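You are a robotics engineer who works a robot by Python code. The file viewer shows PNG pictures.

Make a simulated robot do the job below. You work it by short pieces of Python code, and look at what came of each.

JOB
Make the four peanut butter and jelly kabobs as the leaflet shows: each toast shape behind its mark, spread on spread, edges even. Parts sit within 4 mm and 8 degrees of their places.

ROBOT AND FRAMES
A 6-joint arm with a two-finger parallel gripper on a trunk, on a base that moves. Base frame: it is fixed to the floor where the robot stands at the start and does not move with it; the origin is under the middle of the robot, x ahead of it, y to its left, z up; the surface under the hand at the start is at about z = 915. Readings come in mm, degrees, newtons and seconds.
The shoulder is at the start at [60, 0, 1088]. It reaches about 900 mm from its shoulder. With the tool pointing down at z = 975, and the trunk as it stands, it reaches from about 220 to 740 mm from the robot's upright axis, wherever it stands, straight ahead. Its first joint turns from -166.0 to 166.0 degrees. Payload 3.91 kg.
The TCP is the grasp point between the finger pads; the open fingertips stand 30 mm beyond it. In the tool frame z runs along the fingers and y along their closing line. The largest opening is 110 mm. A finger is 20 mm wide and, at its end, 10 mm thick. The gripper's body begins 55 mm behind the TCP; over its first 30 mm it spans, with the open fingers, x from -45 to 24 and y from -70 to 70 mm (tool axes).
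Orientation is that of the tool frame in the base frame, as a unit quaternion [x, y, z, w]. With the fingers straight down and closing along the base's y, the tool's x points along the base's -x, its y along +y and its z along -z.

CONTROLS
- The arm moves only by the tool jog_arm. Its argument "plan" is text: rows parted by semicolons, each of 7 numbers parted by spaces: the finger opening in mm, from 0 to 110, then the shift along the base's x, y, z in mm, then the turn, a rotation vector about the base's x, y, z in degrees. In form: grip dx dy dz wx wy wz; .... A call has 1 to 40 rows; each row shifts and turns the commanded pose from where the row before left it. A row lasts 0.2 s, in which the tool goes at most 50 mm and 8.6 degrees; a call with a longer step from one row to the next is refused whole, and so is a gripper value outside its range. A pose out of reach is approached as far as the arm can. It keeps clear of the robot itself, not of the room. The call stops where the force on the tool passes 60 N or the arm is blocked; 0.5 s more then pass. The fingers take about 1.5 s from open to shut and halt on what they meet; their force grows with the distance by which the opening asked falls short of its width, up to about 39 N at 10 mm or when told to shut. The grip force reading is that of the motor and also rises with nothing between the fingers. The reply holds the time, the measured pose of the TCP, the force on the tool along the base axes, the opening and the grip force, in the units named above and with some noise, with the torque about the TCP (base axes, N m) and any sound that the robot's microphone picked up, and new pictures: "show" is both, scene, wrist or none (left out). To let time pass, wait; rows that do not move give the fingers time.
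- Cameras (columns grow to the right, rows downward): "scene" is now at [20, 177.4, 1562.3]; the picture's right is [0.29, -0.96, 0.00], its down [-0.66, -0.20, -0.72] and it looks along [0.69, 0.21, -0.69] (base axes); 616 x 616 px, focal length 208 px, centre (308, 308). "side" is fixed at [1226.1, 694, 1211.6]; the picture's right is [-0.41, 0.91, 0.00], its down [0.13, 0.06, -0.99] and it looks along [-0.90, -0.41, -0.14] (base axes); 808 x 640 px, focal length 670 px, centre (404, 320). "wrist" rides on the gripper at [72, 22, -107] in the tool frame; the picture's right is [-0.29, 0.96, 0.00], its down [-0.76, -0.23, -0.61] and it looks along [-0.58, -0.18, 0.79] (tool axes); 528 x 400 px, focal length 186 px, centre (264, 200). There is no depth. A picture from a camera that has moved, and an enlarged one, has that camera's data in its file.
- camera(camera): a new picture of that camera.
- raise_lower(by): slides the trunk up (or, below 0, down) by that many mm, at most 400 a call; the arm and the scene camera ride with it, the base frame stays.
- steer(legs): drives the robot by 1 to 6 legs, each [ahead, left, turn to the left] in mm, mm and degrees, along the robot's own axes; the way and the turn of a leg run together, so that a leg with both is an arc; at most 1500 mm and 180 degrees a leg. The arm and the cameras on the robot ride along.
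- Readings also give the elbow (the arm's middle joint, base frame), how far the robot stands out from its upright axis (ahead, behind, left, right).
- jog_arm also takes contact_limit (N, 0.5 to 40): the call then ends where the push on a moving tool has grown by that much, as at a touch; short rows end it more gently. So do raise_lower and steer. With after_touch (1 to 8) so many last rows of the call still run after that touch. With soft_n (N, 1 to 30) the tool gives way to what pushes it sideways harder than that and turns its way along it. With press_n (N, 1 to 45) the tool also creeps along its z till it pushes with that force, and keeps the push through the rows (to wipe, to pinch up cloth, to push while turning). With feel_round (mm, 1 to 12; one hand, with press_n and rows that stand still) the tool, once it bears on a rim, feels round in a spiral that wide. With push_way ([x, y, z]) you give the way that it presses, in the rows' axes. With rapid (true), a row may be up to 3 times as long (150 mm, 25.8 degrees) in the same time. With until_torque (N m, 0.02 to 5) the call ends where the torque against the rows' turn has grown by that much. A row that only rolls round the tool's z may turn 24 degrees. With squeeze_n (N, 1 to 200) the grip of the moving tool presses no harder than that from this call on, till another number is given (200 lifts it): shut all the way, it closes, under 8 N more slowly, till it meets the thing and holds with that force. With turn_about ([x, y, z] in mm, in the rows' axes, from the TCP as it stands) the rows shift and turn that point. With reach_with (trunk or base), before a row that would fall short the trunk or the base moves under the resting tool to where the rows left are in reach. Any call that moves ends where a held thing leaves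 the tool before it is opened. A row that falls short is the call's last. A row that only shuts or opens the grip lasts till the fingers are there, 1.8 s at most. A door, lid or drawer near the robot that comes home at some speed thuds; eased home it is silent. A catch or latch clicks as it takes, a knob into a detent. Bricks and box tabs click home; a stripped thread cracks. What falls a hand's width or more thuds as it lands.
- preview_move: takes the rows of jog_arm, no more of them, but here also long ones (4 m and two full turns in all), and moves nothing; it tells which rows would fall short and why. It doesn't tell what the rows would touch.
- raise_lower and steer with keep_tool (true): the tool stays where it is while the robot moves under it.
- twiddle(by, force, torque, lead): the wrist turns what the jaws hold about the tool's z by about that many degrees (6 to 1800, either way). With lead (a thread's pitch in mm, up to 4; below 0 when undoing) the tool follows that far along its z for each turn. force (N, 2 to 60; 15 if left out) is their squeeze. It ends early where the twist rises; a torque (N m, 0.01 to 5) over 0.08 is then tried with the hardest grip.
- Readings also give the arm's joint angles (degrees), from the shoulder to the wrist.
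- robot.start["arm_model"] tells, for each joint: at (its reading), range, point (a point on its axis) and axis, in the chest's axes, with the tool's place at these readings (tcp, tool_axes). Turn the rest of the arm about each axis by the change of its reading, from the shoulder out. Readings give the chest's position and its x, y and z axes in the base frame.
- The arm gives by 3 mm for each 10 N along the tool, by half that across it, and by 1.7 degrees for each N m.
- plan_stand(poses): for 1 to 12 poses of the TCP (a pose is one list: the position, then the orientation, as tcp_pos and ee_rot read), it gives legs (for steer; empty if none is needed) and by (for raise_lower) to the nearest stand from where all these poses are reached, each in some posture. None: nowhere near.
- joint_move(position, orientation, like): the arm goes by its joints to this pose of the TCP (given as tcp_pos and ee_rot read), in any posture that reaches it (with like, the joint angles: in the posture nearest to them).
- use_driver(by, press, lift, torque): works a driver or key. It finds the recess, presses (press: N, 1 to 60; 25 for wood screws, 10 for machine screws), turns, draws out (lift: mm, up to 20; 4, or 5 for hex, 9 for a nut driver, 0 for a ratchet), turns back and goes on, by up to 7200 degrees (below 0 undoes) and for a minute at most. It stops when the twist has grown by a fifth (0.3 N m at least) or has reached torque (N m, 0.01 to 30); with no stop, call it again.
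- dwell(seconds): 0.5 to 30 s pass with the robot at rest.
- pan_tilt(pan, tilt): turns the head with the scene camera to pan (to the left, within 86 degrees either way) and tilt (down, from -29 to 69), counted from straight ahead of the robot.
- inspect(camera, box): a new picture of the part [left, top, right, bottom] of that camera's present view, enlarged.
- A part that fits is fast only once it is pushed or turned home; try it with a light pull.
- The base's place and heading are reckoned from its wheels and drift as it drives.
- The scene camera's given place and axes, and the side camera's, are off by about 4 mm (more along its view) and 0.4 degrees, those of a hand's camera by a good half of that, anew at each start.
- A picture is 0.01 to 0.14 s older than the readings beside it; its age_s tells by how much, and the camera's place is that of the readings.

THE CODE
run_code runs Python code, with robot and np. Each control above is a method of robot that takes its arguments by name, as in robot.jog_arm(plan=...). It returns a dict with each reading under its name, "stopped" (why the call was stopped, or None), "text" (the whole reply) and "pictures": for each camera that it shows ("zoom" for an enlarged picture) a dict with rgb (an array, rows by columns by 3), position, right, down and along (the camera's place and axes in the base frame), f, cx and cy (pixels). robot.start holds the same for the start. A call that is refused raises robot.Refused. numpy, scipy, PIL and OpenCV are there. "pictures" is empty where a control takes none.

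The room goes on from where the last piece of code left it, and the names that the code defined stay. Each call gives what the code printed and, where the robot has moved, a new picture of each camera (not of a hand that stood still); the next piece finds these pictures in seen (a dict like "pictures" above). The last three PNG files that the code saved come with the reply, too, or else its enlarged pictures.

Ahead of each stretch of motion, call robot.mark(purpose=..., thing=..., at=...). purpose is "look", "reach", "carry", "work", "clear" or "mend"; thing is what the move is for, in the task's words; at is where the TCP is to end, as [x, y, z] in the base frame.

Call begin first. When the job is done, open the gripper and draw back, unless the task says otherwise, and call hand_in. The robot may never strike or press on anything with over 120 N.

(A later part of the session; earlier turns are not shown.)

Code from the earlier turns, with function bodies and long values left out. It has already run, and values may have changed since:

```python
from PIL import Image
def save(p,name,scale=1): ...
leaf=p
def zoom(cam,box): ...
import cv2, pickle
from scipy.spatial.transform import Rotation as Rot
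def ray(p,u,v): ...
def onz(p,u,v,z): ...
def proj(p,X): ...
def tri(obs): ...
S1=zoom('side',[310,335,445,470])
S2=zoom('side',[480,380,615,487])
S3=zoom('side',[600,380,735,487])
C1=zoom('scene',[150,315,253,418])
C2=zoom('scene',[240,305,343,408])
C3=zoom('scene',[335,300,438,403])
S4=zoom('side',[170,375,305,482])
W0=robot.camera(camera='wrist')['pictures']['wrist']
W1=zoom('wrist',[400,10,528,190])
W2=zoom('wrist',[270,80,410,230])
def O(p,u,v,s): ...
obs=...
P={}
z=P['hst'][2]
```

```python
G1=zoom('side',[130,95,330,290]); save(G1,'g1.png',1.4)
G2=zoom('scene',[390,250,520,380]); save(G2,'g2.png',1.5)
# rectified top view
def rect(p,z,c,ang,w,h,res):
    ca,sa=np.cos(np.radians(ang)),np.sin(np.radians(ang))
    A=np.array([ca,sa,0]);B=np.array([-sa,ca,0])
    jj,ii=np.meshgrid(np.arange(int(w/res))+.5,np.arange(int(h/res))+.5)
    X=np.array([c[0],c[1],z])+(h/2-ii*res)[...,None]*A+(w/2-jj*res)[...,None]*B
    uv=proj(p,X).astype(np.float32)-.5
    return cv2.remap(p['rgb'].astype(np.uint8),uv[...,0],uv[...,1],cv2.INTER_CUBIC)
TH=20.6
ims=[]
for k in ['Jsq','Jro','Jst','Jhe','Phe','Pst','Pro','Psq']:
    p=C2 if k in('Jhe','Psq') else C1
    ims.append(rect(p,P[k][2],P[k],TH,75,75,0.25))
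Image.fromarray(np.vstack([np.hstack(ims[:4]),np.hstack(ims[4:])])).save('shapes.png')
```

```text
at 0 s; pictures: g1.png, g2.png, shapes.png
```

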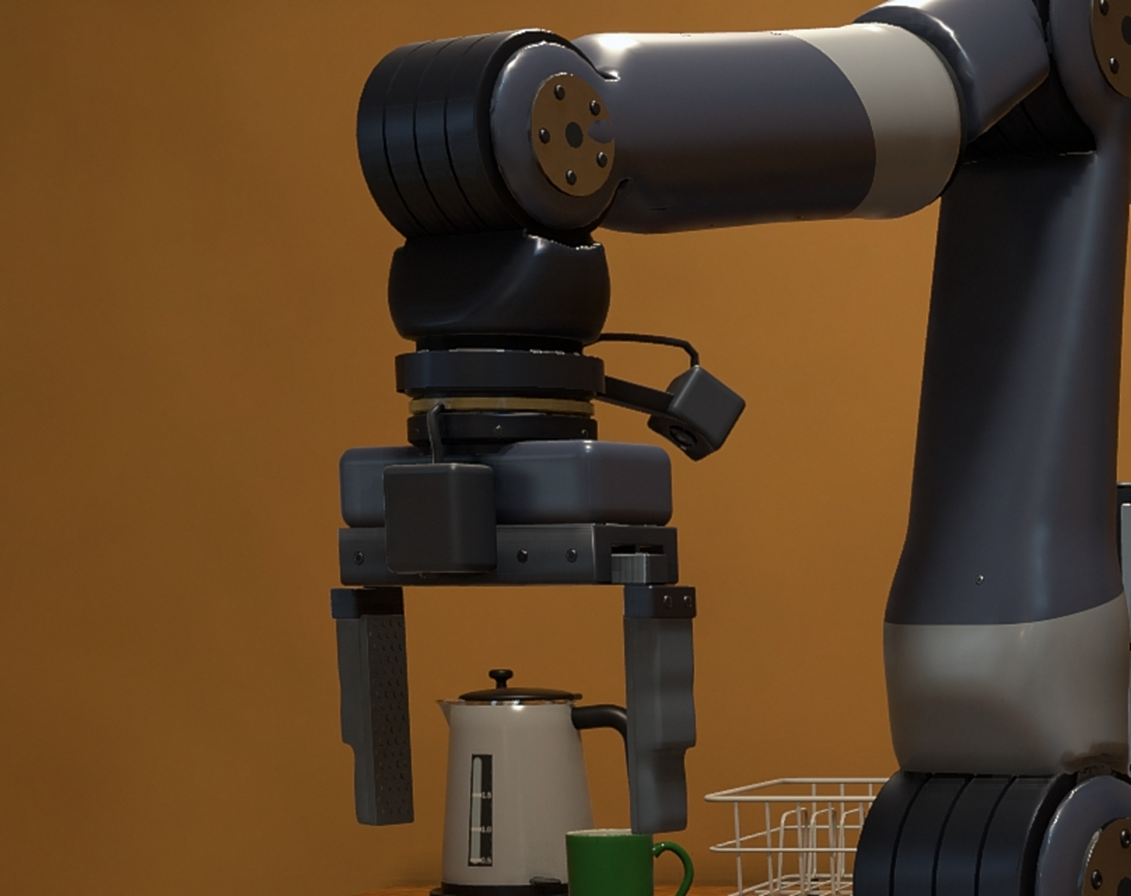

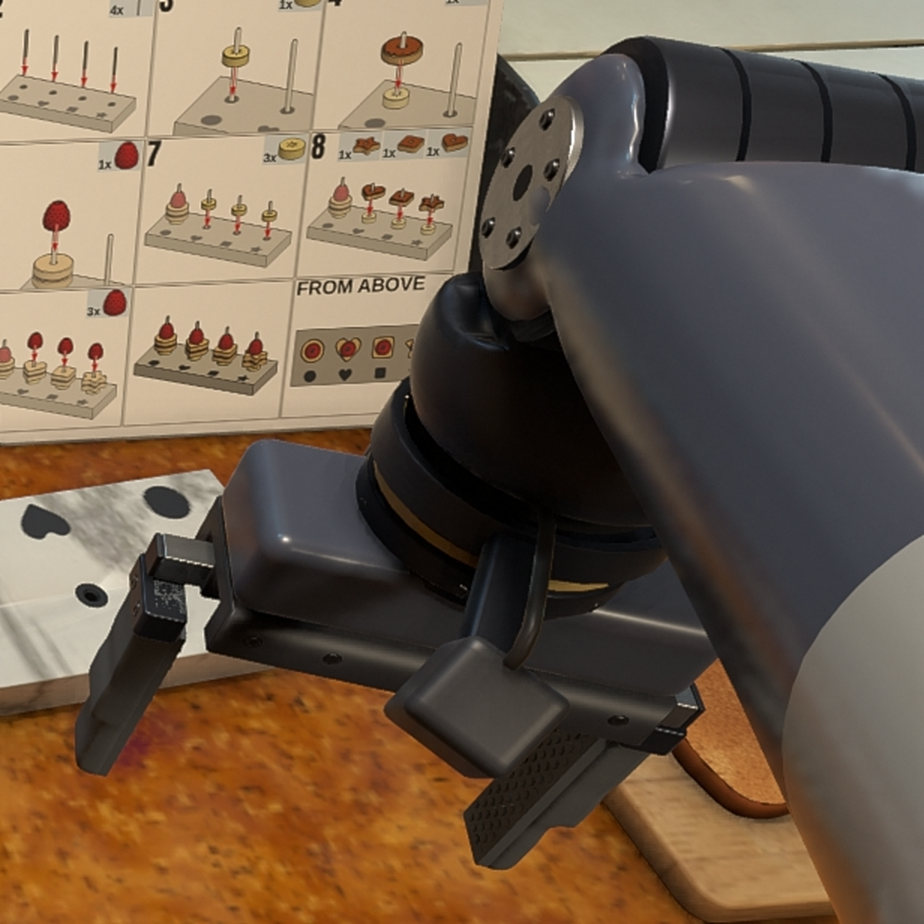

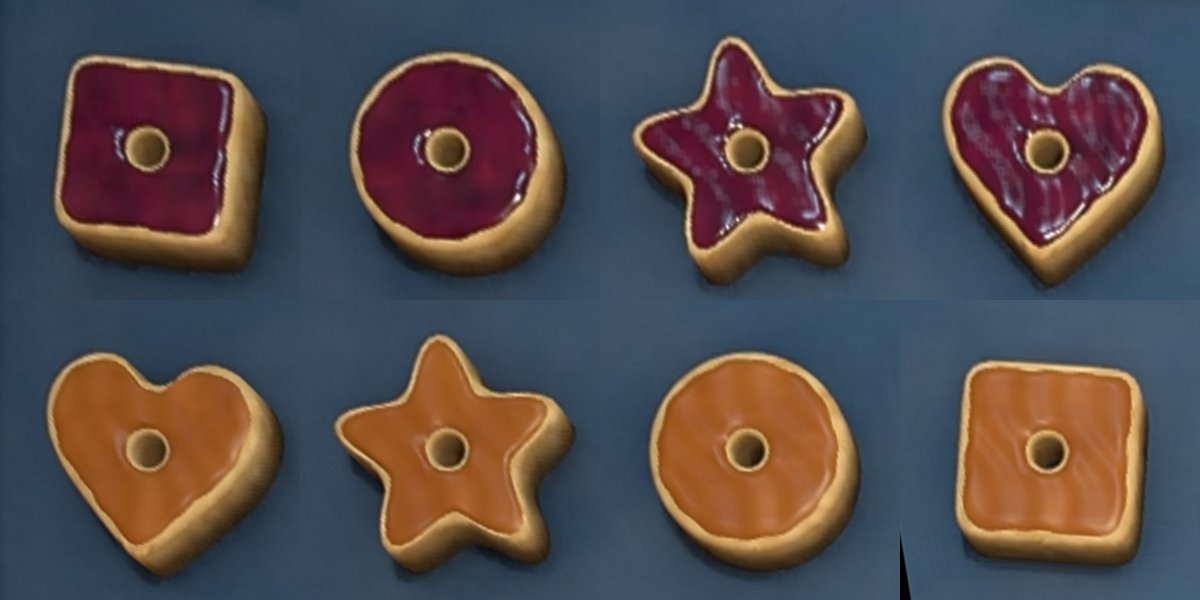

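```python
am=robot.start['arm_model']
Q0=np.array(am['at']);PT=np.array(am['point']);AX=np.array(am['axis']);RNG=np.array(am['range'])
TCP0=np.array(am['tcp']);R0=np.array(am['tool_axes']).T
JI=[0,1,3,4,5,6]
def rv(v): return Rot.from_rotvec(np.radians(v)).as_matrix()
def Rz(a): return rv([0,0,a])
def fk(q,chest=(np.array([-0.4,0.6,1087.6]),np.eye(3)),full=False):
    R=chest[1].copy();t=chest[0].copy();pts=[];axs=[]
    for i in JI:
        pts.append(R@PT[i]+t);a=AX[i]/np.linalg.norm(AX[i]);axs.append(R@a)
        Ri=rv(a*(q[i]-Q0[i]));t=t+R@(PT[i]-Ri@PT[i]);R=R@Ri
    p=R@TCP0+t;Rt=R@R0
    return (p,Rt,np.array(pts),np.array(axs)) if full else (p,Rt)
def ik(p,R,q0,chest=(np.array([-0.4,0.6,1087.6]),np.eye(3)),it=60):
    q=np.array(q0,float)
    for _ in range(it):
        pp,RR,pts,axs=fk(q,chest,True)
        e=np.r_[p-pp,200*Rot.from_matrix(R@RR.T).as_rotvec()]
        if np.linalg.norm(e)<0.05: return q,True
        J=np.array([np.r_[np.cross(a,pp-o),200*a] for o,a in zip(pts,axs)]).T
        dq=np.degrees(np.linalg.solve(J.T@J+25*np.eye(6),J.T@e));m=np.abs(dq).max()
        if m>15:dq*=15/m
        q[JI]+=dq
    return q,False
sc=robot.start['pictures']['scene'];sd=robot.start['pictures']['side']
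def ab(X):
    X=np.asarray(X,float);return Rz(-TH)@X
def xy(a,b,z): return Rz(TH)@np.array([a,b,z],float)
for k in P: print(k,ab(P[k]))
print('leaf BL',ab(onz(leaf,27,517,915)),'BR',ab(onz(leaf,460,499,915)))
print('leaf TL',[ab(tri([(leaf,37,128),(sd,52,263)])[0])],tri([(leaf,37,128),(sd,52,263)])[1])
print('jelly jar top',ab(tri([(sc,347,276),(sd,160,386)])[0]),'pb jar top',ab(onz(sc,205,267,1060)))
print('plate',ab(onz(sc,299,324,930)),'toaster',ab(onz(sc,118,325,930)),'scale',ab(onz(sc,165,341,930)),ab(onz(sc,135,399,930)))
print('board',ab(onz(G2,600/1.5,790/1.5,930)),ab(onz(G2,700/1.5,915/1.5,930)))
print('tray',[ab(x) for x in ([327,159.3,920],[589.8,259.3,920],[383,806.6,920])])
```

```text
k1 [ 408.76   83.79 1034.3 ]
k2 [ 468.59   84.08 1034.57]
k3 [ 528.87   84.04 1034.77]
k4 [ 588.28   84.15 1034.87]
kb1 [408.69  83.92 944.42]
kb4 [589.34  84.65 945.12]
sA [437.95 118.64 955.5 ]
sB [440.63 172.62 956.02]
sC [538.61 181.79 955.83]
sD [ 417.33 -105.61  948.65]
bD [386.88 -39.85 927.67]
bB [602.67 288.89 935.35]
bC [607.22 531.35 936.26]
Psq [435.06 315.18 935.67]
Pro [434.34 397.02 935.88]
Pst [433.94 478.78 936.15]
Phe [433.58 560.56 936.57]
Jhe [536.94 315.57 935.77]
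Jst [536.32 397.41 936.2 ]
Jro [519.76 485.15 936.4 ]
Jsq [535.23 561.08 936.59]
hst [542.24 -83.61 946.01]
hsq [ 551.26 -158.98  948.12]
cFL [492.18 -50.63 945.32]
cBL [609.91 -35.77 945.37]
leaf BL [ 705.87 -112.52  915.  ] BR [ 701.99 -476.5   915.  ]
leaf TL [array([ 850.59, -110.01, 1181.12])] [0.16, 0.16]
jelly jar top [ 786.67  -51.81 1061.52] pb jar top [ 899.86  557.1  1060.  ]
plate [652.   156.12 930.  ] toaster [696.76 887.87 930.  ] scale [600.57 663.57 930.  ] [382.38 660.97 930.  ]
board [ 437.2  -445.03  930.  ] [ 371.53 -448.41  930.  ]
tray [array([362.14,  34.06, 920.  ]), array([643.32,  35.2 , 920.  ]), array([642.31, 620.27, 920.  ])]
at 0 s; pictures: none, as the robot has not moved
```

```python
def ori(psi,lam=0):
    a=np.radians(psi+TH);l=np.radians(lam);ex=np.array([np.cos(a),np.sin(a),0]);Z=np.array([0,0,1.])
    t=np.sin(l)*ex-np.cos(l)*Z;x=np.cos(l)*ex+np.sin(l)*Z
    return np.c_[x,np.cross(t,x),t]
def solve(p,R,chest):
    best=None
    loc=chest[1].T@(p-205*R[:,2]-chest[0]);j1=-np.degrees(np.arctan2(loc[1],loc[0]-60))
    for j7 in (0,120,-120):
        q,ok=ik(p,R,[j1,45,0,70,0,60,j7],chest)
        q=(q+180)%360-180
        if ok and q[5]>0 and q[3]>-9: return q
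    return None
poses={
'k1':((409,84,1025),180,0),'k4up':((588,84,1070),180,0),'hro_up':((570,-311,1090),187,0),'hro':((570,-311,952),187,0),
'bC':((607,531,930),225,-25),'Phe':((434,561,930),175,0),'Phe2':((561,-235,964),7,0),'Phe2up':((561,-235,1060),7,0),
'Jro1':((520,485,930),100,48),'Jsq1':((535,561,930),84,48),'Jst1':((536,397,930),115,48),'Jhe1':((545,316,930),-3,48),
't2':((434,397,949),100,-42),'t3':((434,397,949),100,58),'t2b':((434,330,949),100,-42),'t3b':((434,330,949),100,58),
't2h':((440,300,940),-60,-42),'t3h':((440,300,940),-60,60),
'ro4':((570,-311,976),187,-32),'st4':((542,-84,976),187,-32),'he4':((553,-236,976),7,-28),'he4up':((553,-236,1055),7,-28)}
for (a0,b0,h,dz) in [(0,0,-20.6,0),(5,40,0,0),(5,40,0,55)]:
    ch=(xy(a0,b0,1087.6+dz),Rz(TH+h));print('--',a0,b0,h,dz)
    for k,(g,psi,lam) in poses.items():
        R=ori(psi,lam);p=xy(*g)-22*R[:,2];q=solve(p,R,ch)
        print(k,None if q is None else np.round(q[JI]).astype(int),'' if q is None or ((q[JI]>RNG[JI,0]+4)&(q[JI]<RNG[JI,1]-4)).all() else 'LIMIT')
```

```text
-- 0 0 -20.6 0
k1 [-37  19 100   0  61  17] 
k4up [-32  41  59   0  80  11] 
hro_up [  9  49  42   0  89 -36] 
hro [  9  56  54   0  71 -36] 
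bC [-66  79  15   0  61   0] 
Phe [-78  83   4   0  94  62] LIMIT
Phe2 [  2  48  65   0  67 150] 
Phe2up [  2  42  58   0  80 150] 
Jro1 [-55  65  53  57  54  82] 
Jsq1 [-63  68  46  53  39 103] 
Jst1 [-46  67  49  51  72  70] 
Jhe1 [-68  50  86 -78  36 -66] 
t2 [-79  75  26 -28 110 136] 
t3 [-50  52  86  79  55  51] 
t2b [-76  64  49 -29  99 139] 
t3b [-42  49  92  76  59  46] 
t2h [ -43   50   80   47   66 -123] 
t3h [-80  64  62 -49  93 -45] 
ro4 [ 17  44  78  36  40 -69] 
st4 [ -9  29 104  32  19 -47] 
he4 [ -2  64  38 -12 103 154] 
he4up [ -2  60  32 -13 113 152] LIMIT
-- 5 40 0 0
k1 [ -7  16 104   0  60   7] 
k4up [-5 38 63  0 79  5] 
hro_up [ 35  54  32   0  94 -42] 
hro [ 35  60  46   0  75 -42] 
bC [-42  67  40   2  49  -4] 
Phe [-55  66  38   0  76  60] 
Phe2 [ 29  51  60   0  69 144] 
Phe2up [ 29  45  53   0  82 144] 
Jro1 [-30  60  65  60  54  73] 
Jsq1 [-38  62  61  62  37  90] 
Jst1 [-21  62  59  51  72  63] 
Jhe1 [-42  45  96 -90  32 -56] 
t2 [-56  64  49 -28  99 140] 
t3 [-23  48  93  78  58  45] 
t2b [-52  56  65 -30  90 140] 
t3b [-14  47  98  73  62  41] 
t2h [ -16   47   86   45   67 -130] 
t3h [-57  58  76 -50  86 -40] 
ro4 [ 43  48  70  35  46 -72] 
st4 [ 21  30 102  39  23 -61] 
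he4 [ 24  67  32 -14 105 148] 
he4up [ 24  64  25 -15 115 146] LIMIT
-- 5 40 0 55
k1 [ -7  22 108   0  50   7] 
k4up [-5 41 68  0 71  5] 
hro_up [ 35  55  39   0  85 -42] 
hro [ 35  64  48   0  68 -42] 
bC [-42  71  41   2  43  -4] 
Phe [-55  70  39   0  71  60] 
Phe2 [ 29  56  62   0  62 144] 
Phe2up [ 29  48  58   0  74 144] 
Jro1 [-30  66  64  63  51  68] 
Jsq1 [-38  68  60  68  35  82] 
Jst1 [-21  68  58  52  69  59] 
Jhe1 [ -42   53   95 -101   33  -43] 
t2 [-56  69  49 -28  94 142] 
t3 [-23  56  92  82  57  38] 
t2b [-52  62  65 -30  85 143] 
t3b [-14  55  97  77  60  34] 
t2h [ -16   53   86   47   63 -135] 
t3h [-57  64  75 -51  83 -36] 
ro4 [ 43  53  72  39  40 -78] 
st4 [ 21  37 104  57  17 -80] 
he4 [ 24  70  35 -14  99 150] 
he4up [ 24  65  31 -15 108 148]
at 0 s; pictures: none, as the robot has not moved
```

```python
FA=zoom('wrist',[310,120,398,187]); FB=zoom('wrist',[150,160,238,227]); FS=zoom('side',[155,190,290,297])
Image.fromarray(np.hstack([FB['rgb'],FA['rgb']]).astype(np.uint8)).resize((1584,600),Image.LANCZOS).save('f.png')
save(FS,'fs.png',1.3)
st=robot.start
def pose(r): return np.array(r['tcp_pos'],float),Rot.from_quat(r['ee_rot']).as_matrix()
p0,Rr=pose(st)
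print(FA['position'],Rr.T@(FA['position']-p0),Rr.T@FA['right'],Rr.T@FA['down'],Rr.T@FA['along'],FA['f'],FA['cx'],FA['cy'])
for nm,F,sy,off in (('A',FA,1,792),('B',FB,-1,0)):
    for x in (10,-10): print(nm,x,proj(F,p0+Rr@[x,sy*55,30])*1.5+[off,0], proj(FS,p0+Rr@[x,sy*55,30])*1.3)
print(st['tcp_pos'],st['ee_rot'])
print(robot.camera(camera='wrist').keys())
```

```text
[ 287.1    0.2 1270.3] [  70.2   23.4 -106.9] [-0.29  0.96 -0.  ] [-0.76 -0.23 -0.61] [-0.58 -0.18  0.79] 1107.2 -273.3 477.6
A 10 [954.24 179.7 ] [748.9  663.43]
A -10 [974.2  389.86] [688.17 670.  ]
B 10 [415.24 155.35] [328.6  648.17]
B -10 [513.99 318.55] [263.43 654.22]
[357.3, -23.2, 1163.4] [0.0, 1.0, 0.0, 0.0]
dict_keys(['stopped', 'text', 'taken', 'pictures'])
at 0 s; pictures: f.png, fs.png
```

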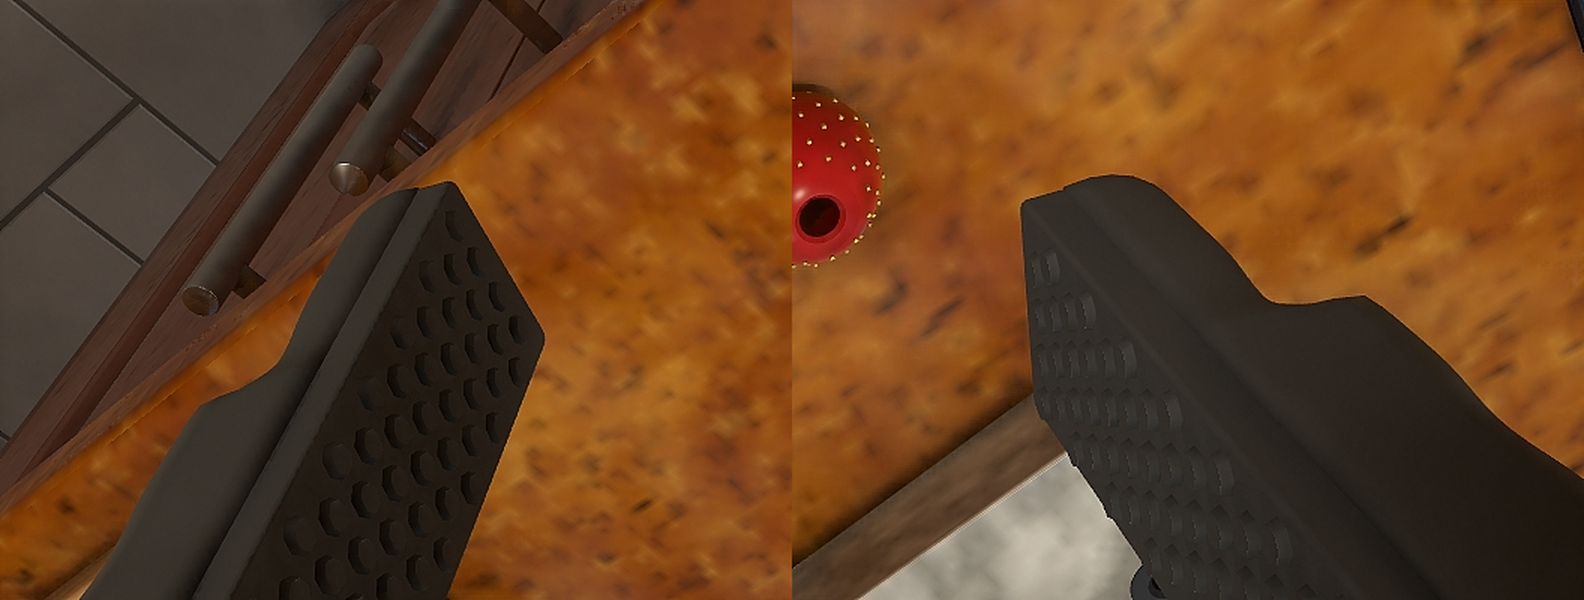

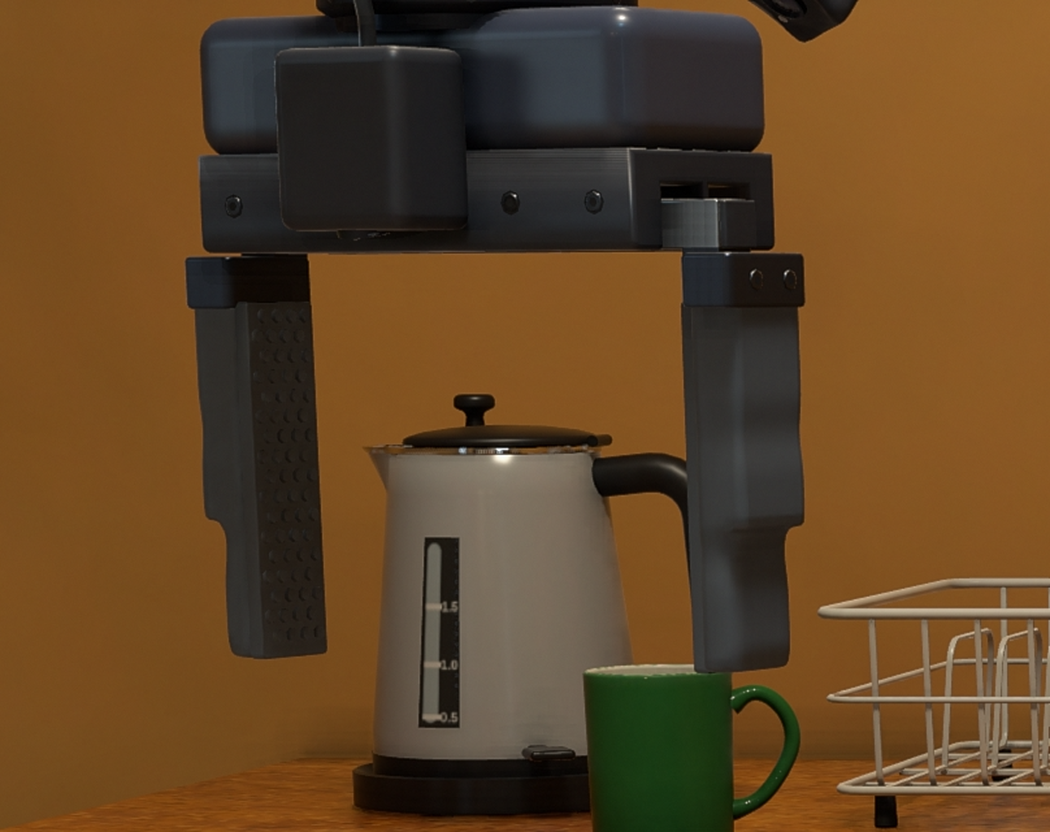

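```python
from scipy.optimize import least_squares
for p in (st['pictures']['wrist'],W0,W1,W2,FA,FB): print(p['position'],np.round(p['right'],4).tolist(),np.round(p['along'],4).tolist())
def camR(p): 
    M=np.c_[p['right'],p['down'],p['along']].astype(float);U,_,Vt=np.linalg.svd(M);return U@Vt
CN=np.array([72,22,-107.]);RN=Rr.T@camR(FA)
fing=[(FA,(1022-792)/1.5,201/1.5,[10,55,30]),(FA,(1037-792)/1.5,413/1.5,[-10,55,30]),(FB,452/1.5,181/1.5,[10,-55,30]),(FB,546/1.5,336/1.5,[-10,-55,30])]
def pj(p,c,R,X):
    Y=R.T@(np.asarray(X,float)-c);return np.array([p['cx']+p['f']*Y[0]/Y[2],p['cy']+p['f']*Y[1]/Y[2]])
def res(x):
    r=[]
    for p,u,v,X in fing: r+=list((pj(p,CN+x[:3],rv(x[3:6])@RN,X)-[u,v])/2)
    return np.r_[r,x[:3]/3,x[3:6]/0.25]
s=least_squares(res,np.zeros(6));print(s.x,s.fun)
print(RN)
```

```text
[ 287.1    0.2 1270.3] [0.2903, 0.9569, 0.0007] [0.5812, -0.1758, -0.7946]
[ 287.1    0.2 1270.3] [0.2903, 0.9569, 0.0007] [0.5812, -0.1758, -0.7946]
[ 287.1    0.2 1270.3] [0.2903, 0.9569, 0.0007] [0.5812, -0.1758, -0.7946]
[ 287.1    0.2 1270.3] [0.2903, 0.9569, 0.0007] [0.5812, -0.1758, -0.7946]
[ 287.1    0.2 1270.3] [0.2903, 0.9569, 0.0007] [0.5812, -0.1758, -0.7946]
[ 287.1    0.2 1270.3] [0.2903, 0.9569, 0.0007] [0.5812, -0.1758, -0.7946]
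[-0.23 -2.6   4.01  0.12 -0.03 -0.1 ] [-0.19 -0.25 -0.32  0.03 -0.34 -1.43  0.89  1.76 -0.08 -0.87  1.34  0.47
 -0.11 -0.41]
[[-0.29 -0.76 -0.58]
 [ 0.96 -0.23 -0.18]
 [-0.   -0.61  0.79]]
at 0 s; pictures: none, as the robot has not moved
```

```python
robot.mark(purpose='reach',thing='sticks on the tray',at=[322,137,1163])
r=robot.steer(legs=[[-5,35,20.6]])
print(r['text'])
last=r
```

```text
clock: 1.6
tcp_pos: [332.9, 131.9, 1163.0]
ee_rot: [-0.172, 0.985, -0.001, 0.0]
ft_force: [0.0, 0.1, 0.1]
torque: [0.03, 0.02, -0.02]
finger_gap: 109.9
grip_force: 0.0
joint angles: [4.5, 0.2, 0.0, 99.1, -0.1, 80.6, -4.5]
elbow: [18.3, 42.5, 1454.9]
trunk travel left (down, up): [-528.0, 62.0]
robot x, y, heading: [-11.8, 30.5, 20.1]
stands out: [402.0, 296.0, 296.0, 296.0]
chest position: [-11.9, 32.1, 1088.0]
chest axes: [[0.9404, 0.3399, -0.0002], [-0.3399, 0.9404, -0.0003], [0.0001, 0.0003, 1.0]]
head pan, tilt: [16.7, 43.6]
at 2 s; pictures: scene, wrist, side
```

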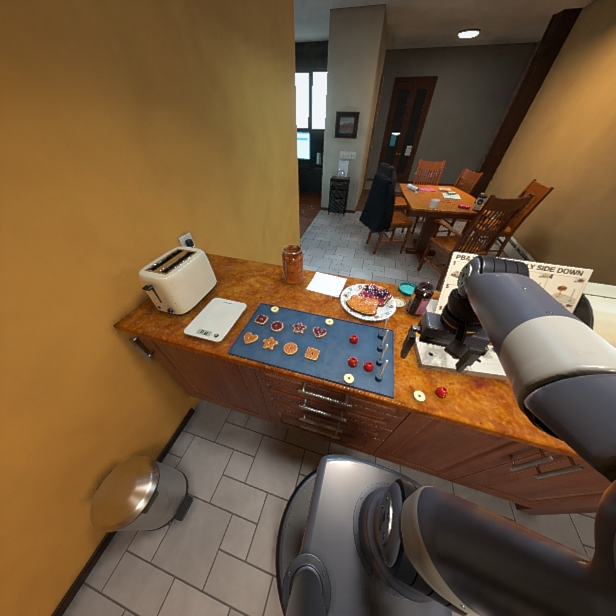

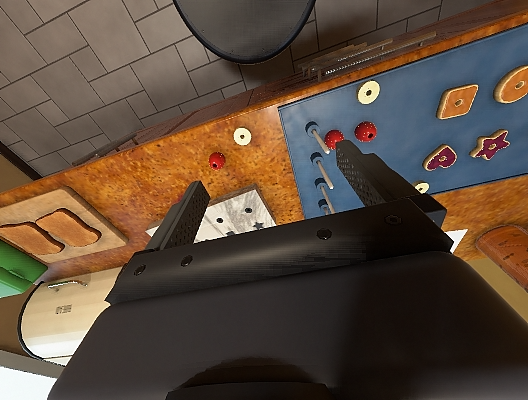

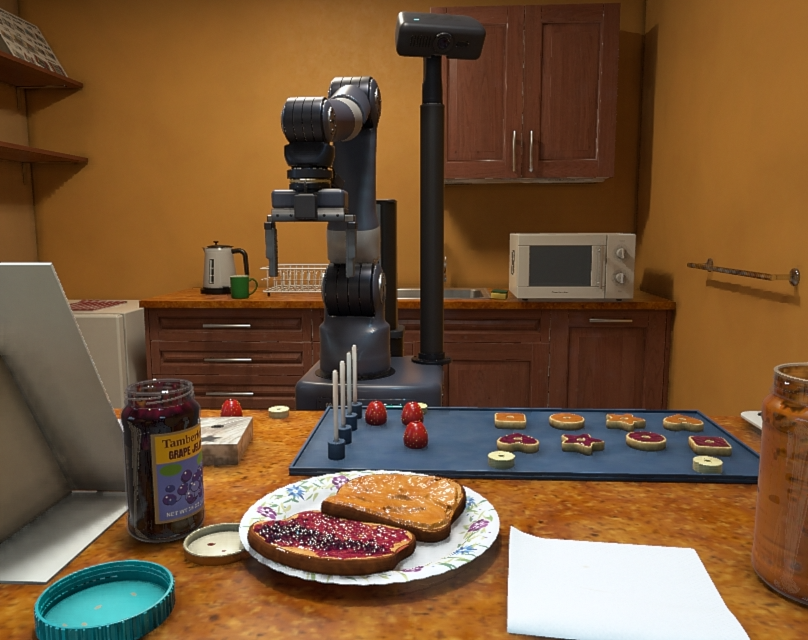

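```python
p1,R1=pose(last);w=seen['wrist']
print(R1.T@(w['position']-p1), w['position'], last['tcp_pos'], last['ee_rot'])
P['bA']=np.array([291.1,298.7,935.35]);P['hhe']=np.array([607.7,-22.9,946]);P['hro']=2*P['hhe']-np.array([572.4,45,946])
SZ={'wrist':(528,400),'scene':(616,616),'side':(808,640)}
def look(cam,X,k=6,base=None):
    b=base if base is not None else robot.camera(camera=cam)['pictures'][cam]
    u,v=proj(b,X);W,H=SZ[cam];w,h=W/k,H/k
    if not(0<u<W and 0<v<H): return None
    l=int(np.clip(u-w/2,0,W-np.ceil(w)));t=int(np.clip(v-h/2,0,H-np.ceil(h)))
    p=zoom(cam,[l,t,int(l+np.ceil(w)),int(t+np.ceil(h))]);p['cam']=cam;return p
from scipy.ndimage import map_coordinates,gaussian_filter,gaussian_filter1d
def ringfit(p,X,r0,dr=2.0,sign=0,n=np.array([0,0,1.]),it=3,ch=None):
    """circle of radius about r0 in the plane through X; returns centre, radius, rms, inlier share"""
    img=gaussian_filter(p['rgb'].astype(float),(0.8,0.8,0));c=np.array(X,float)
    e1=np.cross(n,[0.3,0.9,0.1]);e1/=np.linalg.norm(e1);e2=np.cross(n,e1)
    th=np.linspace(0,2*np.pi,90,endpoint=False);D=np.cos(th)[:,None]*e1+np.sin(th)[:,None]*e2
    for k in range(it):
        rs=np.arange(max(0.3,r0-dr),r0+dr,0.05);uv=proj(p,c+D[:,None,:]*rs[None,:,None])-.5
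        prof=np.stack([map_coordinates(img[...,j],[uv[...,1],uv[...,0]],order=1,mode='nearest') for j in range(3)],-1)
        g=gaussian_filter1d(prof,2,axis=1,order=1)
        gg=np.linalg.norm(g,axis=2) if sign==0 else sign*(g@(np.ones(3) if ch is None else np.array(ch)))
        rr=rs[gg.argmax(1)];q=np.c_[rr*np.cos(th),rr*np.sin(th)]
        s=least_squares(lambda x:np.hypot(q[:,0]-x[0],q[:,1]-x[1])-x[2],[0,0,r0],loss='cauchy',f_scale=0.15)
        c=c+s.x[0]*e1+s.x[1]*e2;r0=s.x[2];dr=max(0.8,dr*0.6)
    inl=np.abs(s.fun)<0.3
    return c,round(r0,2),round(float(np.sqrt(np.mean(s.fun[inl]**2))),2) if inl.any() else 9,round(float(inl.mean()),2)
from PIL import ImageDraw
def tile(p,X,size=50,px=250,label='',circ=None):
    im=Image.fromarray(rect(p,X[2],X,TH,size,size,size/px));d=ImageDraw.Draw(im)
    d.line([(px/2-5,px/2),(px/2+5,px/2)],fill=(0,255,0));d.line([(px/2,px/2-5),(px/2,px/2+5)],fill=(0,255,0));d.text((3,3),label,fill=(255,255,0))
    if circ: rr=circ*px/size;d.ellipse([px/2-rr,px/2-rr,px/2+rr,px/2+rr],outline=(0,255,255))
    return np.array(im)
def montage(ts,name,n=5):
    ts=list(ts)
    while len(ts)%n: ts.append(np.zeros_like(ts[0]))
    Image.fromarray(np.vstack([np.hstack(ts[i:i+n]) for i in range(0,len(ts),n)])).save(name)
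V1={};ts=[]
for k in ['bA','bD','bB','hst','hsq','sD','sB','Psq','Pro','Jhe','Jst']:
    V1['w',k]=look('wrist',P[k],base=w); ts.append(tile(V1['w',k],P[k],label='w '+k))
for k in ['bA','bD','bB','bC','hst','hsq','hhe','Psq','Jst']:
    V1['c',k]=look('scene',P[k],base=seen['scene']); ts.append(tile(V1['c',k],P[k],label='c '+k))
montage(ts,'m.png')
V1['w','k1']=look('wrist',(P['k1']+P['k2'])/2-[0,0,30],base=w,k=4);save(V1['w','k1'],'k.png',2)
V1['c','k1']=look('scene',P['k2']-[0,0,30],base=seen['scene']);save(V1['c','k1'],'kc.png',1.6)
```

```text
[  70.88   22.65 -106.22] [ 258.5  129.4 1269.2] [332.9, 131.9, 1163.0] [-0.172, 0.985, -0.001, 0.0]
at 2 s; pictures: m.png, k.png, kc.png
```

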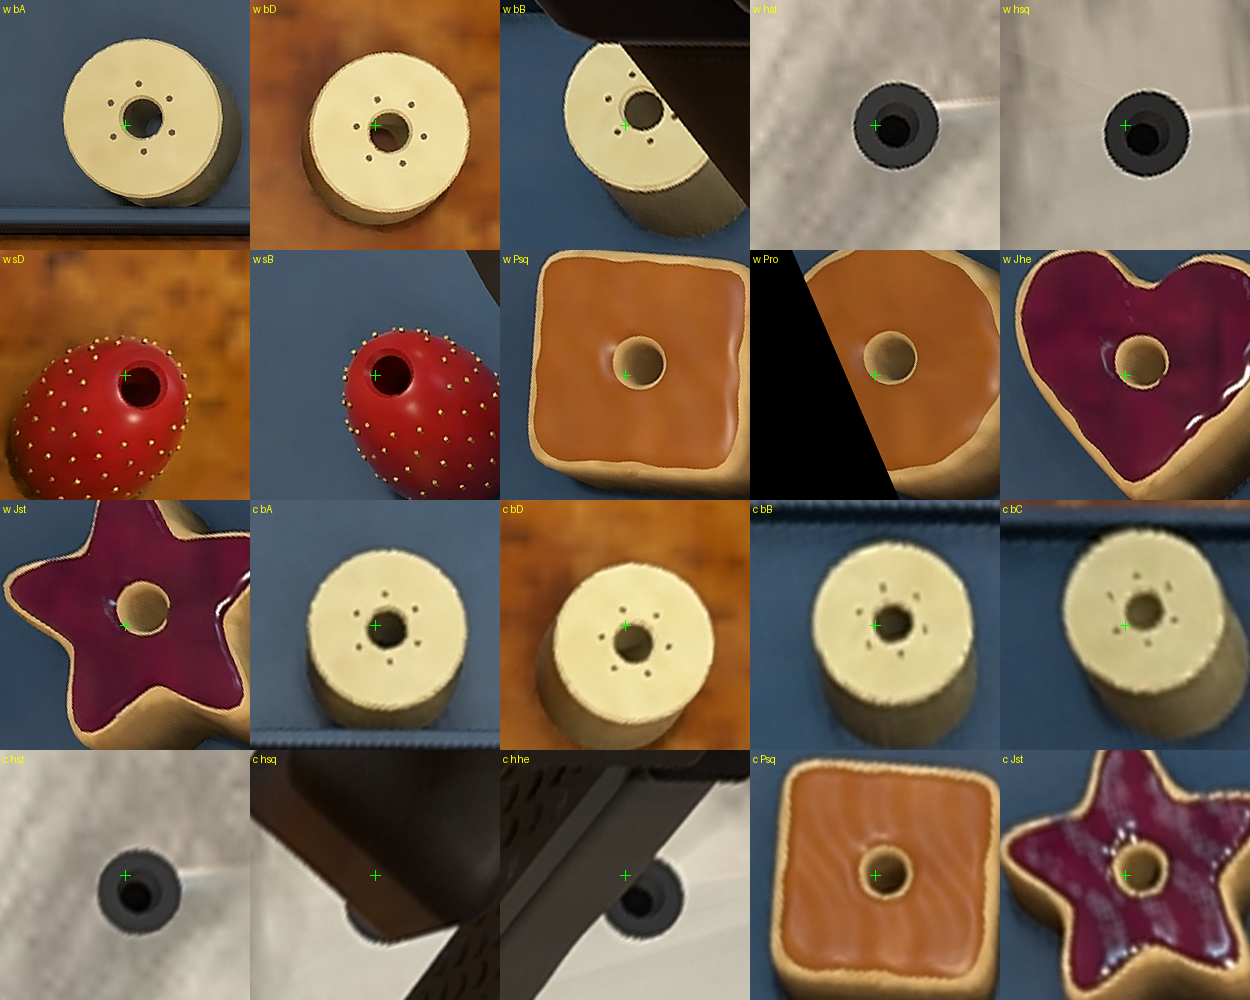

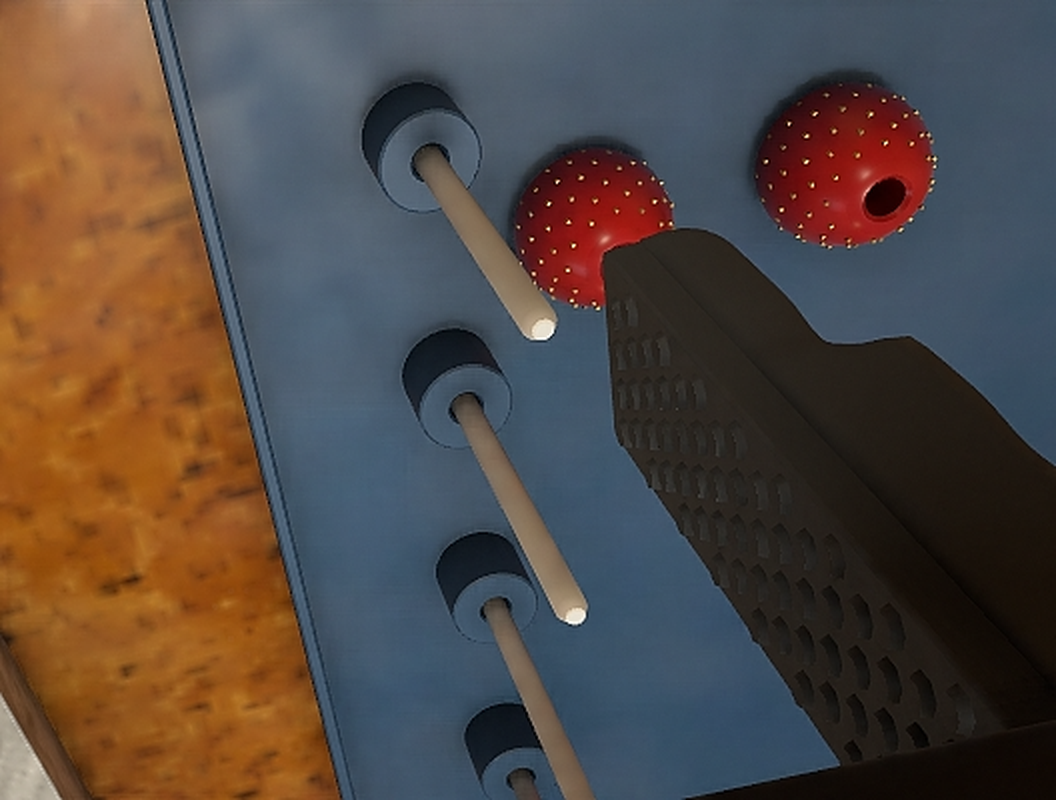

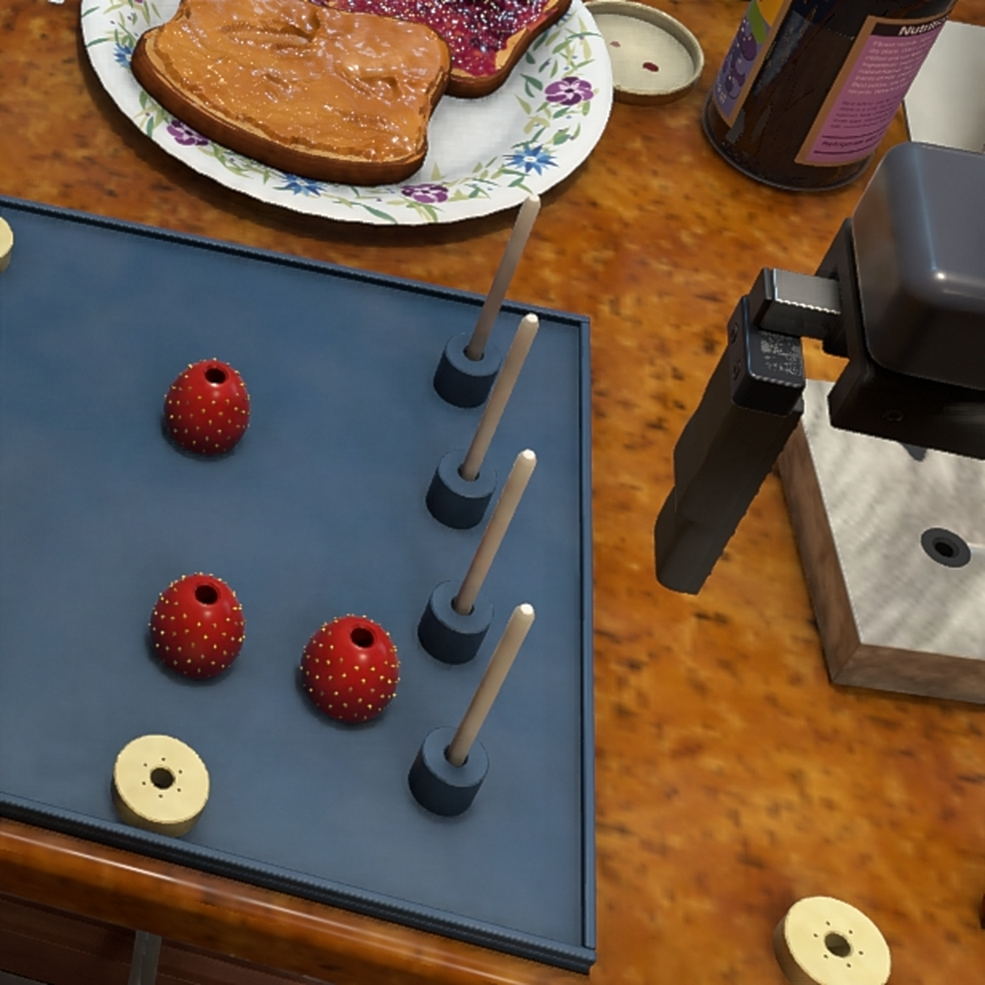

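```python
LOG=[]
def note(r):
    global last
    last=r
    w=robot.camera(camera='wrist')['pictures']['wrist'];p,R=pose(r)
    LOG.append(dict(p=p,R=R,cp=np.array(w['position'],float),cR=camR(w),q=np.array(r['joint angles'])))
    r['w']=w;return r
LOG.append(dict(p=p0,R=Rr,cp=np.array(W0['position'],float),cR=camR(W0),q=Q0));note(last)
def cur(): return pose(last)
def brief(r):
    p,R=pose(r);t=R[:,2];y=ab(R[:,1])
    print('t',r['clock'],'stop',r['stopped'],'tcp_ab',ab(p),'psi %.1f'%((np.degrees(np.arctan2(y[1],y[0]))+90+180)%360-180),'lean %.1f'%np.degrees(np.arcsin(R[2,0])),'side %.1f'%np.degrees(np.arcsin(R[2,1])),'gap',r['finger_gap'],'gf',r['grip_force'],'F',ab(r['ft_force']),'q',np.round(np.array(r['joint angles'])[JI]).astype(int))
    extra=[l for l in r['text'].split('\n') if not any(l.startswith(k) for k in ('clock','tcp_pos','ee_rot','ft_force','torque','finger_gap','grip_force','joint','elbow','trunk','robot x','stands','chest','head'))]
    if extra: print('  ',extra)
GRIP=[110.]
def path(wps,gz=0.,start=None,vmax=42,wmax=7.5):
    """wps: dicts g (point on the tool axis at gz), R, grip, v (mm/row), b (blend mm). gives list of (p,R,grip)"""
    p,R=start if start is not None else cur()
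    G=[p+gz*R[:,2]];Rs=[R];gr=[GRIP[0]];L=[]
    for w in wps:
        G.append(np.array(w.get('g',G[-1]),float));Rs.append(w.get('R',Rs[-1]));gr.append(w.get('grip',gr[-1]))
        d=np.linalg.norm(G[-1]-G[-2]);a=np.degrees(Rot.from_matrix(Rs[-1]@Rs[-2].T).magnitude())
        L.append(max(d/w.get('v',vmax),a/w.get('w',wmax),0.3))
    S=np.r_[0,np.cumsum(L)]
    def lin(s):
        i=min(max(np.searchsorted(S,s)-1,0),len(L)-1);f=(s-S[i])/L[i]
        return G[i]+f*(G[i+1]-G[i]),Rot.from_rotvec(f*Rot.from_matrix(Rs[i+1]@Rs[i].T).as_rotvec()).as_matrix()@Rs[i],gr[i]+f*(gr[i+1]-gr[i])
    def at(s):
        for i in range(1,len(L)):
            b=wps[i-1].get('b',20)
            if b<=0: continue
            h0=min(0.5*L[i-1],b*L[i-1]/max(np.linalg.norm(G[i]-G[i-1]),1e-3));h1=min(0.5*L[i],2.2*b*L[i]/max(np.linalg.norm(G[i+1]-G[i]),1e-3))
            if wps[i-1].get('in'): h0=min(0.5*L[i-1],2.2*b*L[i-1]/max(np.linalg.norm(G[i]-G[i-1]),1e-3));h1=min(0.5*L[i],b*L[i]/max(np.linalg.norm(G[i+1]-G[i]),1e-3))
            if S[i]-h0<s<S[i]+h1:
                f=(s-S[i]+h0)/(h0+h1);A=lin(S[i]-h0);B=lin(S[i]+h1)
                g=(1-f)**2*A[0]+2*f*(1-f)*G[i]+f*f*B[0]
                ra=Rot.from_matrix(A[1]@Rs[i].T).as_rotvec();rb=Rot.from_matrix(B[1]@Rs[i].T).as_rotvec()
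                return g,Rot.from_rotvec((1-f)**2*ra+f*f*rb).as_matrix()@Rs[i],lin(s)[2]
        return lin(s)
    n=int(np.ceil(S[-1]+1.3));sp=np.minimum(1,np.minimum(0.4+0.4*np.arange(n),0.35+0.4*np.arange(n)[::-1]))
    while sp.sum()<S[-1]: n+=1;sp=np.minimum(1,np.minimum(0.4+0.4*np.arange(n),0.35+0.4*np.arange(n)[::-1]))
    out=[]
    for s in np.cumsum(sp)/sp.sum()*S[-1]:
        g,Rk,gp=at(min(s,S[-1]));out.append((g-gz*Rk[:,2],Rk,gp))
    return (p,R),out
def rows(st_,out):
    p,R=st_;rs=[]
    for pk,Rk,gp in out:
        rs.append([gp,*(pk-p),*np.degrees(Rot.from_matrix(Rk@R.T).as_rotvec())]);p,R=pk,Rk
    return np.array(rs)
def txt(rs): return '; '.join(' '.join('%.3f'%x for x in r) for r in rs)
def chest(): return np.array(last['chest position'],float),np.array(last['chest axes'],float).T
def check(out,verbose=False):
    q=np.array(last['joint angles'],float);ch=chest();Q=[]
    for pk,Rk,_ in out:
        q,ok=ik(pk,Rk,q,ch);Q.append(q[JI].copy())
        if not ok: print('ik fail at',ab(pk));return False
    Q=np.array(Q);ok=((Q>RNG[JI,0]+1)&(Q<RNG[JI,1]-1)).all()
    if verbose or not ok: print('qmin',Q.min(0).round(),'qmax',Q.max(0).round(),'maxstep',np.abs(np.diff(Q,axis=0)).max(0).round() if len(Q)>1 else '')
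    return ok
def jog(rs,**kw):
    rs=np.array(rs,float);r=robot.jog_arm(plan=txt(rs),show='none',**kw);GRIP[0]=float(rs[-1][0]);note(r);brief(r);return r
def go(wps,gz=0.,tail=[],**kw):
    s,out=path(wps,gz);assert check(out),'limits'
    rs=rows(s,out)
    if len(tail): rs=np.vstack([rs,tail])
    for i in range(0,len(rs),40):
        r=jog(rs[i:i+40],**kw)
        if r['stopped']: break
    return r
tgt=xy(410,81,1075)
robot.mark(purpose='reach',thing='first stick',at=list(map(float,xy(410,81,1025))))
r=go([dict(g=tgt,R=ori(180),grip=30)])
for l in LOG: print(l['R'].T@(l['cp']-l['p']))
```

```text
t 3.1 stop None tcp_ab [ 408.41   81.84 1072.9 ] psi -180.0 lean 0.2 side 0.2 gap 29.9 gf 0.0 F [-0.09 -0.82 -0.5 ] q [ -8  14 101   0  65   8]
[  70.2   23.4 -106.9]
[  70.88   22.65 -106.22]
[  70.76   21.96 -106.99]
at 3 s; pictures: scene, wrist, side
```

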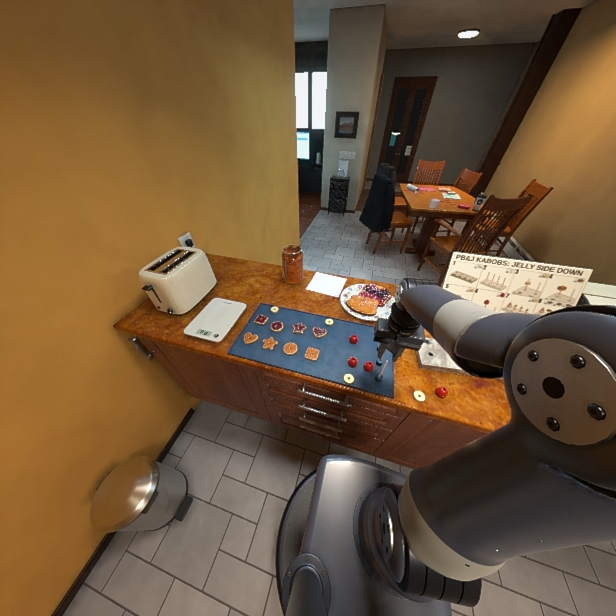

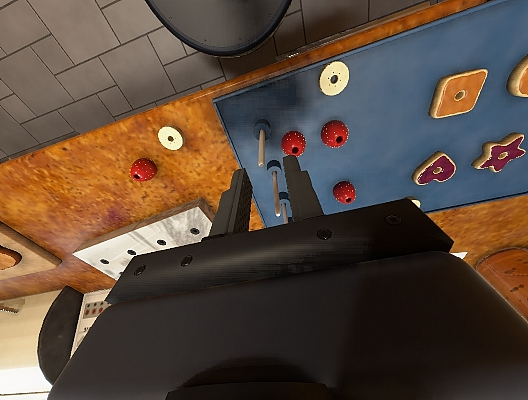

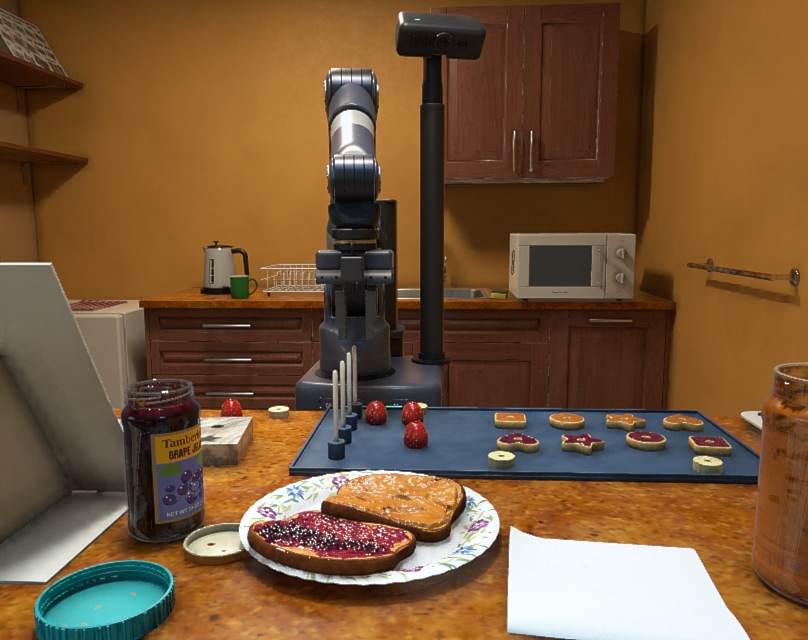

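```python
OB=[]  # (kind, shot, picture, name, u, v, sigma_px)
def addob(kind,shot,p,name,u,v,sig=1.0): OB.append((kind,shot,p,name,float(u),float(v),sig))
RAD={'b':15.8,'h':8.4,'P':5.3,'J':5.3,'s':4.2}
def detect(p,name,X,search=5):
    r0=RAD[name[0]]
    # coarse search by ring contrast
    res=0.2;size=2*(r0+search+3);im=rect(p,X[2],X,TH,size,size,res).astype(np.float32)
    im=cv2.GaussianBlur(im,(0,0),1.2);n=int((r0+1)/res);yy,xx=np.mgrid[-n:n+1,-n:n+1]*res;rr=np.hypot(xx,yy)
    ker=(((rr<r0)&(rr>r0-0.8))*1.0);ker/=ker.sum();k2=(((rr>r0)&(rr<r0+0.8))*1.0);k2/=k2.sum()
    f=cv2.filter2D(im,-1,(ker-k2).astype(np.float32))
    sc_={'b':f.sum(2),'h':-f.sum(2),'P':f[...,1]+f[...,2],'J':f[...,1]+0.3*f[...,0],'s':-f[...,0]}[name[0]]
    N=im.shape[0];yy,xx=np.mgrid[:N,:N];sc_[np.hypot(xx-N/2,yy-N/2)>search/res]=-1e9
    i,j=np.unravel_index(sc_.argmax(),sc_.shape);c=X+xy((N/2-i-.5)*res,(N/2-j-.5)*res,0)
    sg,ch={'b':(-1,None),'h':(1,None),'P':(-1,[0,1,1]),'J':(-1,[.3,1,0]),'s':(1,[1,0,0])}[name[0]]
    return ringfit(p,c,r0,0.9,sg,ch=ch)
def harvest(kind,shot,items,out=None,mini=0.6,search=6):
    ts=[]
    for name,p in items:
        if p is None: continue
        c,r,rms,inl=detect(fix(p,kind),name,P[name],search)
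        ok=inl>=mini and abs(r-RAD[name[0]])<0.7
        ts.append(tile(fix(p,kind),c,size=44 if name[0]=='b' else 24,px=200,label=f'{kind} {name} r{r} {inl} '+('' if ok else 'NO'),circ=r))
        if ok:
            u,v=proj(fix(p,kind),c);addob(kind,shot,p,name,u,v,1.0)
        if out is not None: out[name]=(c,r,inl)
    return ts
OFF={'w':np.zeros(6),'c':np.zeros(6),'s':np.zeros(6)}
def fix(p,kind,off=None):
    o=OFF[kind] if off is None else off;R=camR(p);Rn=R@rv(o[3:]);q=dict(p)
    q.update(position=np.array(p['position'],float)+R@o[:3],right=Rn[:,0],down=Rn[:,1],along=Rn[:,2]);return q
ts=[]
ts+=harvest('w',1,[(k,V1['w',k]) for k in ['bA','bD','hst','hsq','sD','sB','Psq','Jhe','Jst']])
ts+=harvest('c',1,[(k,V1['c',k]) for k in ['bA','bD','bB','bC','hst','Psq','Jst']])
ts+=harvest('c',1,[(k,look('scene',P[k],base=seen['scene'])) for k in ['Pro','Pst','Phe','Jhe','Jro','Jsq','sA','sB','sC','sD']])
ts+=harvest('w',2,[(k,look('wrist',P[k],base=last['w'])) for k in ['bA','bD','hsq','hhe','hro','sA','sB','sC','sD','Psq','Jhe','Jst']])
montage(ts,'m.png',8)
K2=look('wrist',P['k1']+[0,0,-25],base=last['w'],k=4);save(K2,'k.png',2)
FS2=look('side',cur()[0]+[0,0,-20],base=seen['side']);save(FS2,'fs.png',1.3)
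```

```text
at 3 s; pictures: m.png, k.png, fs.png
```

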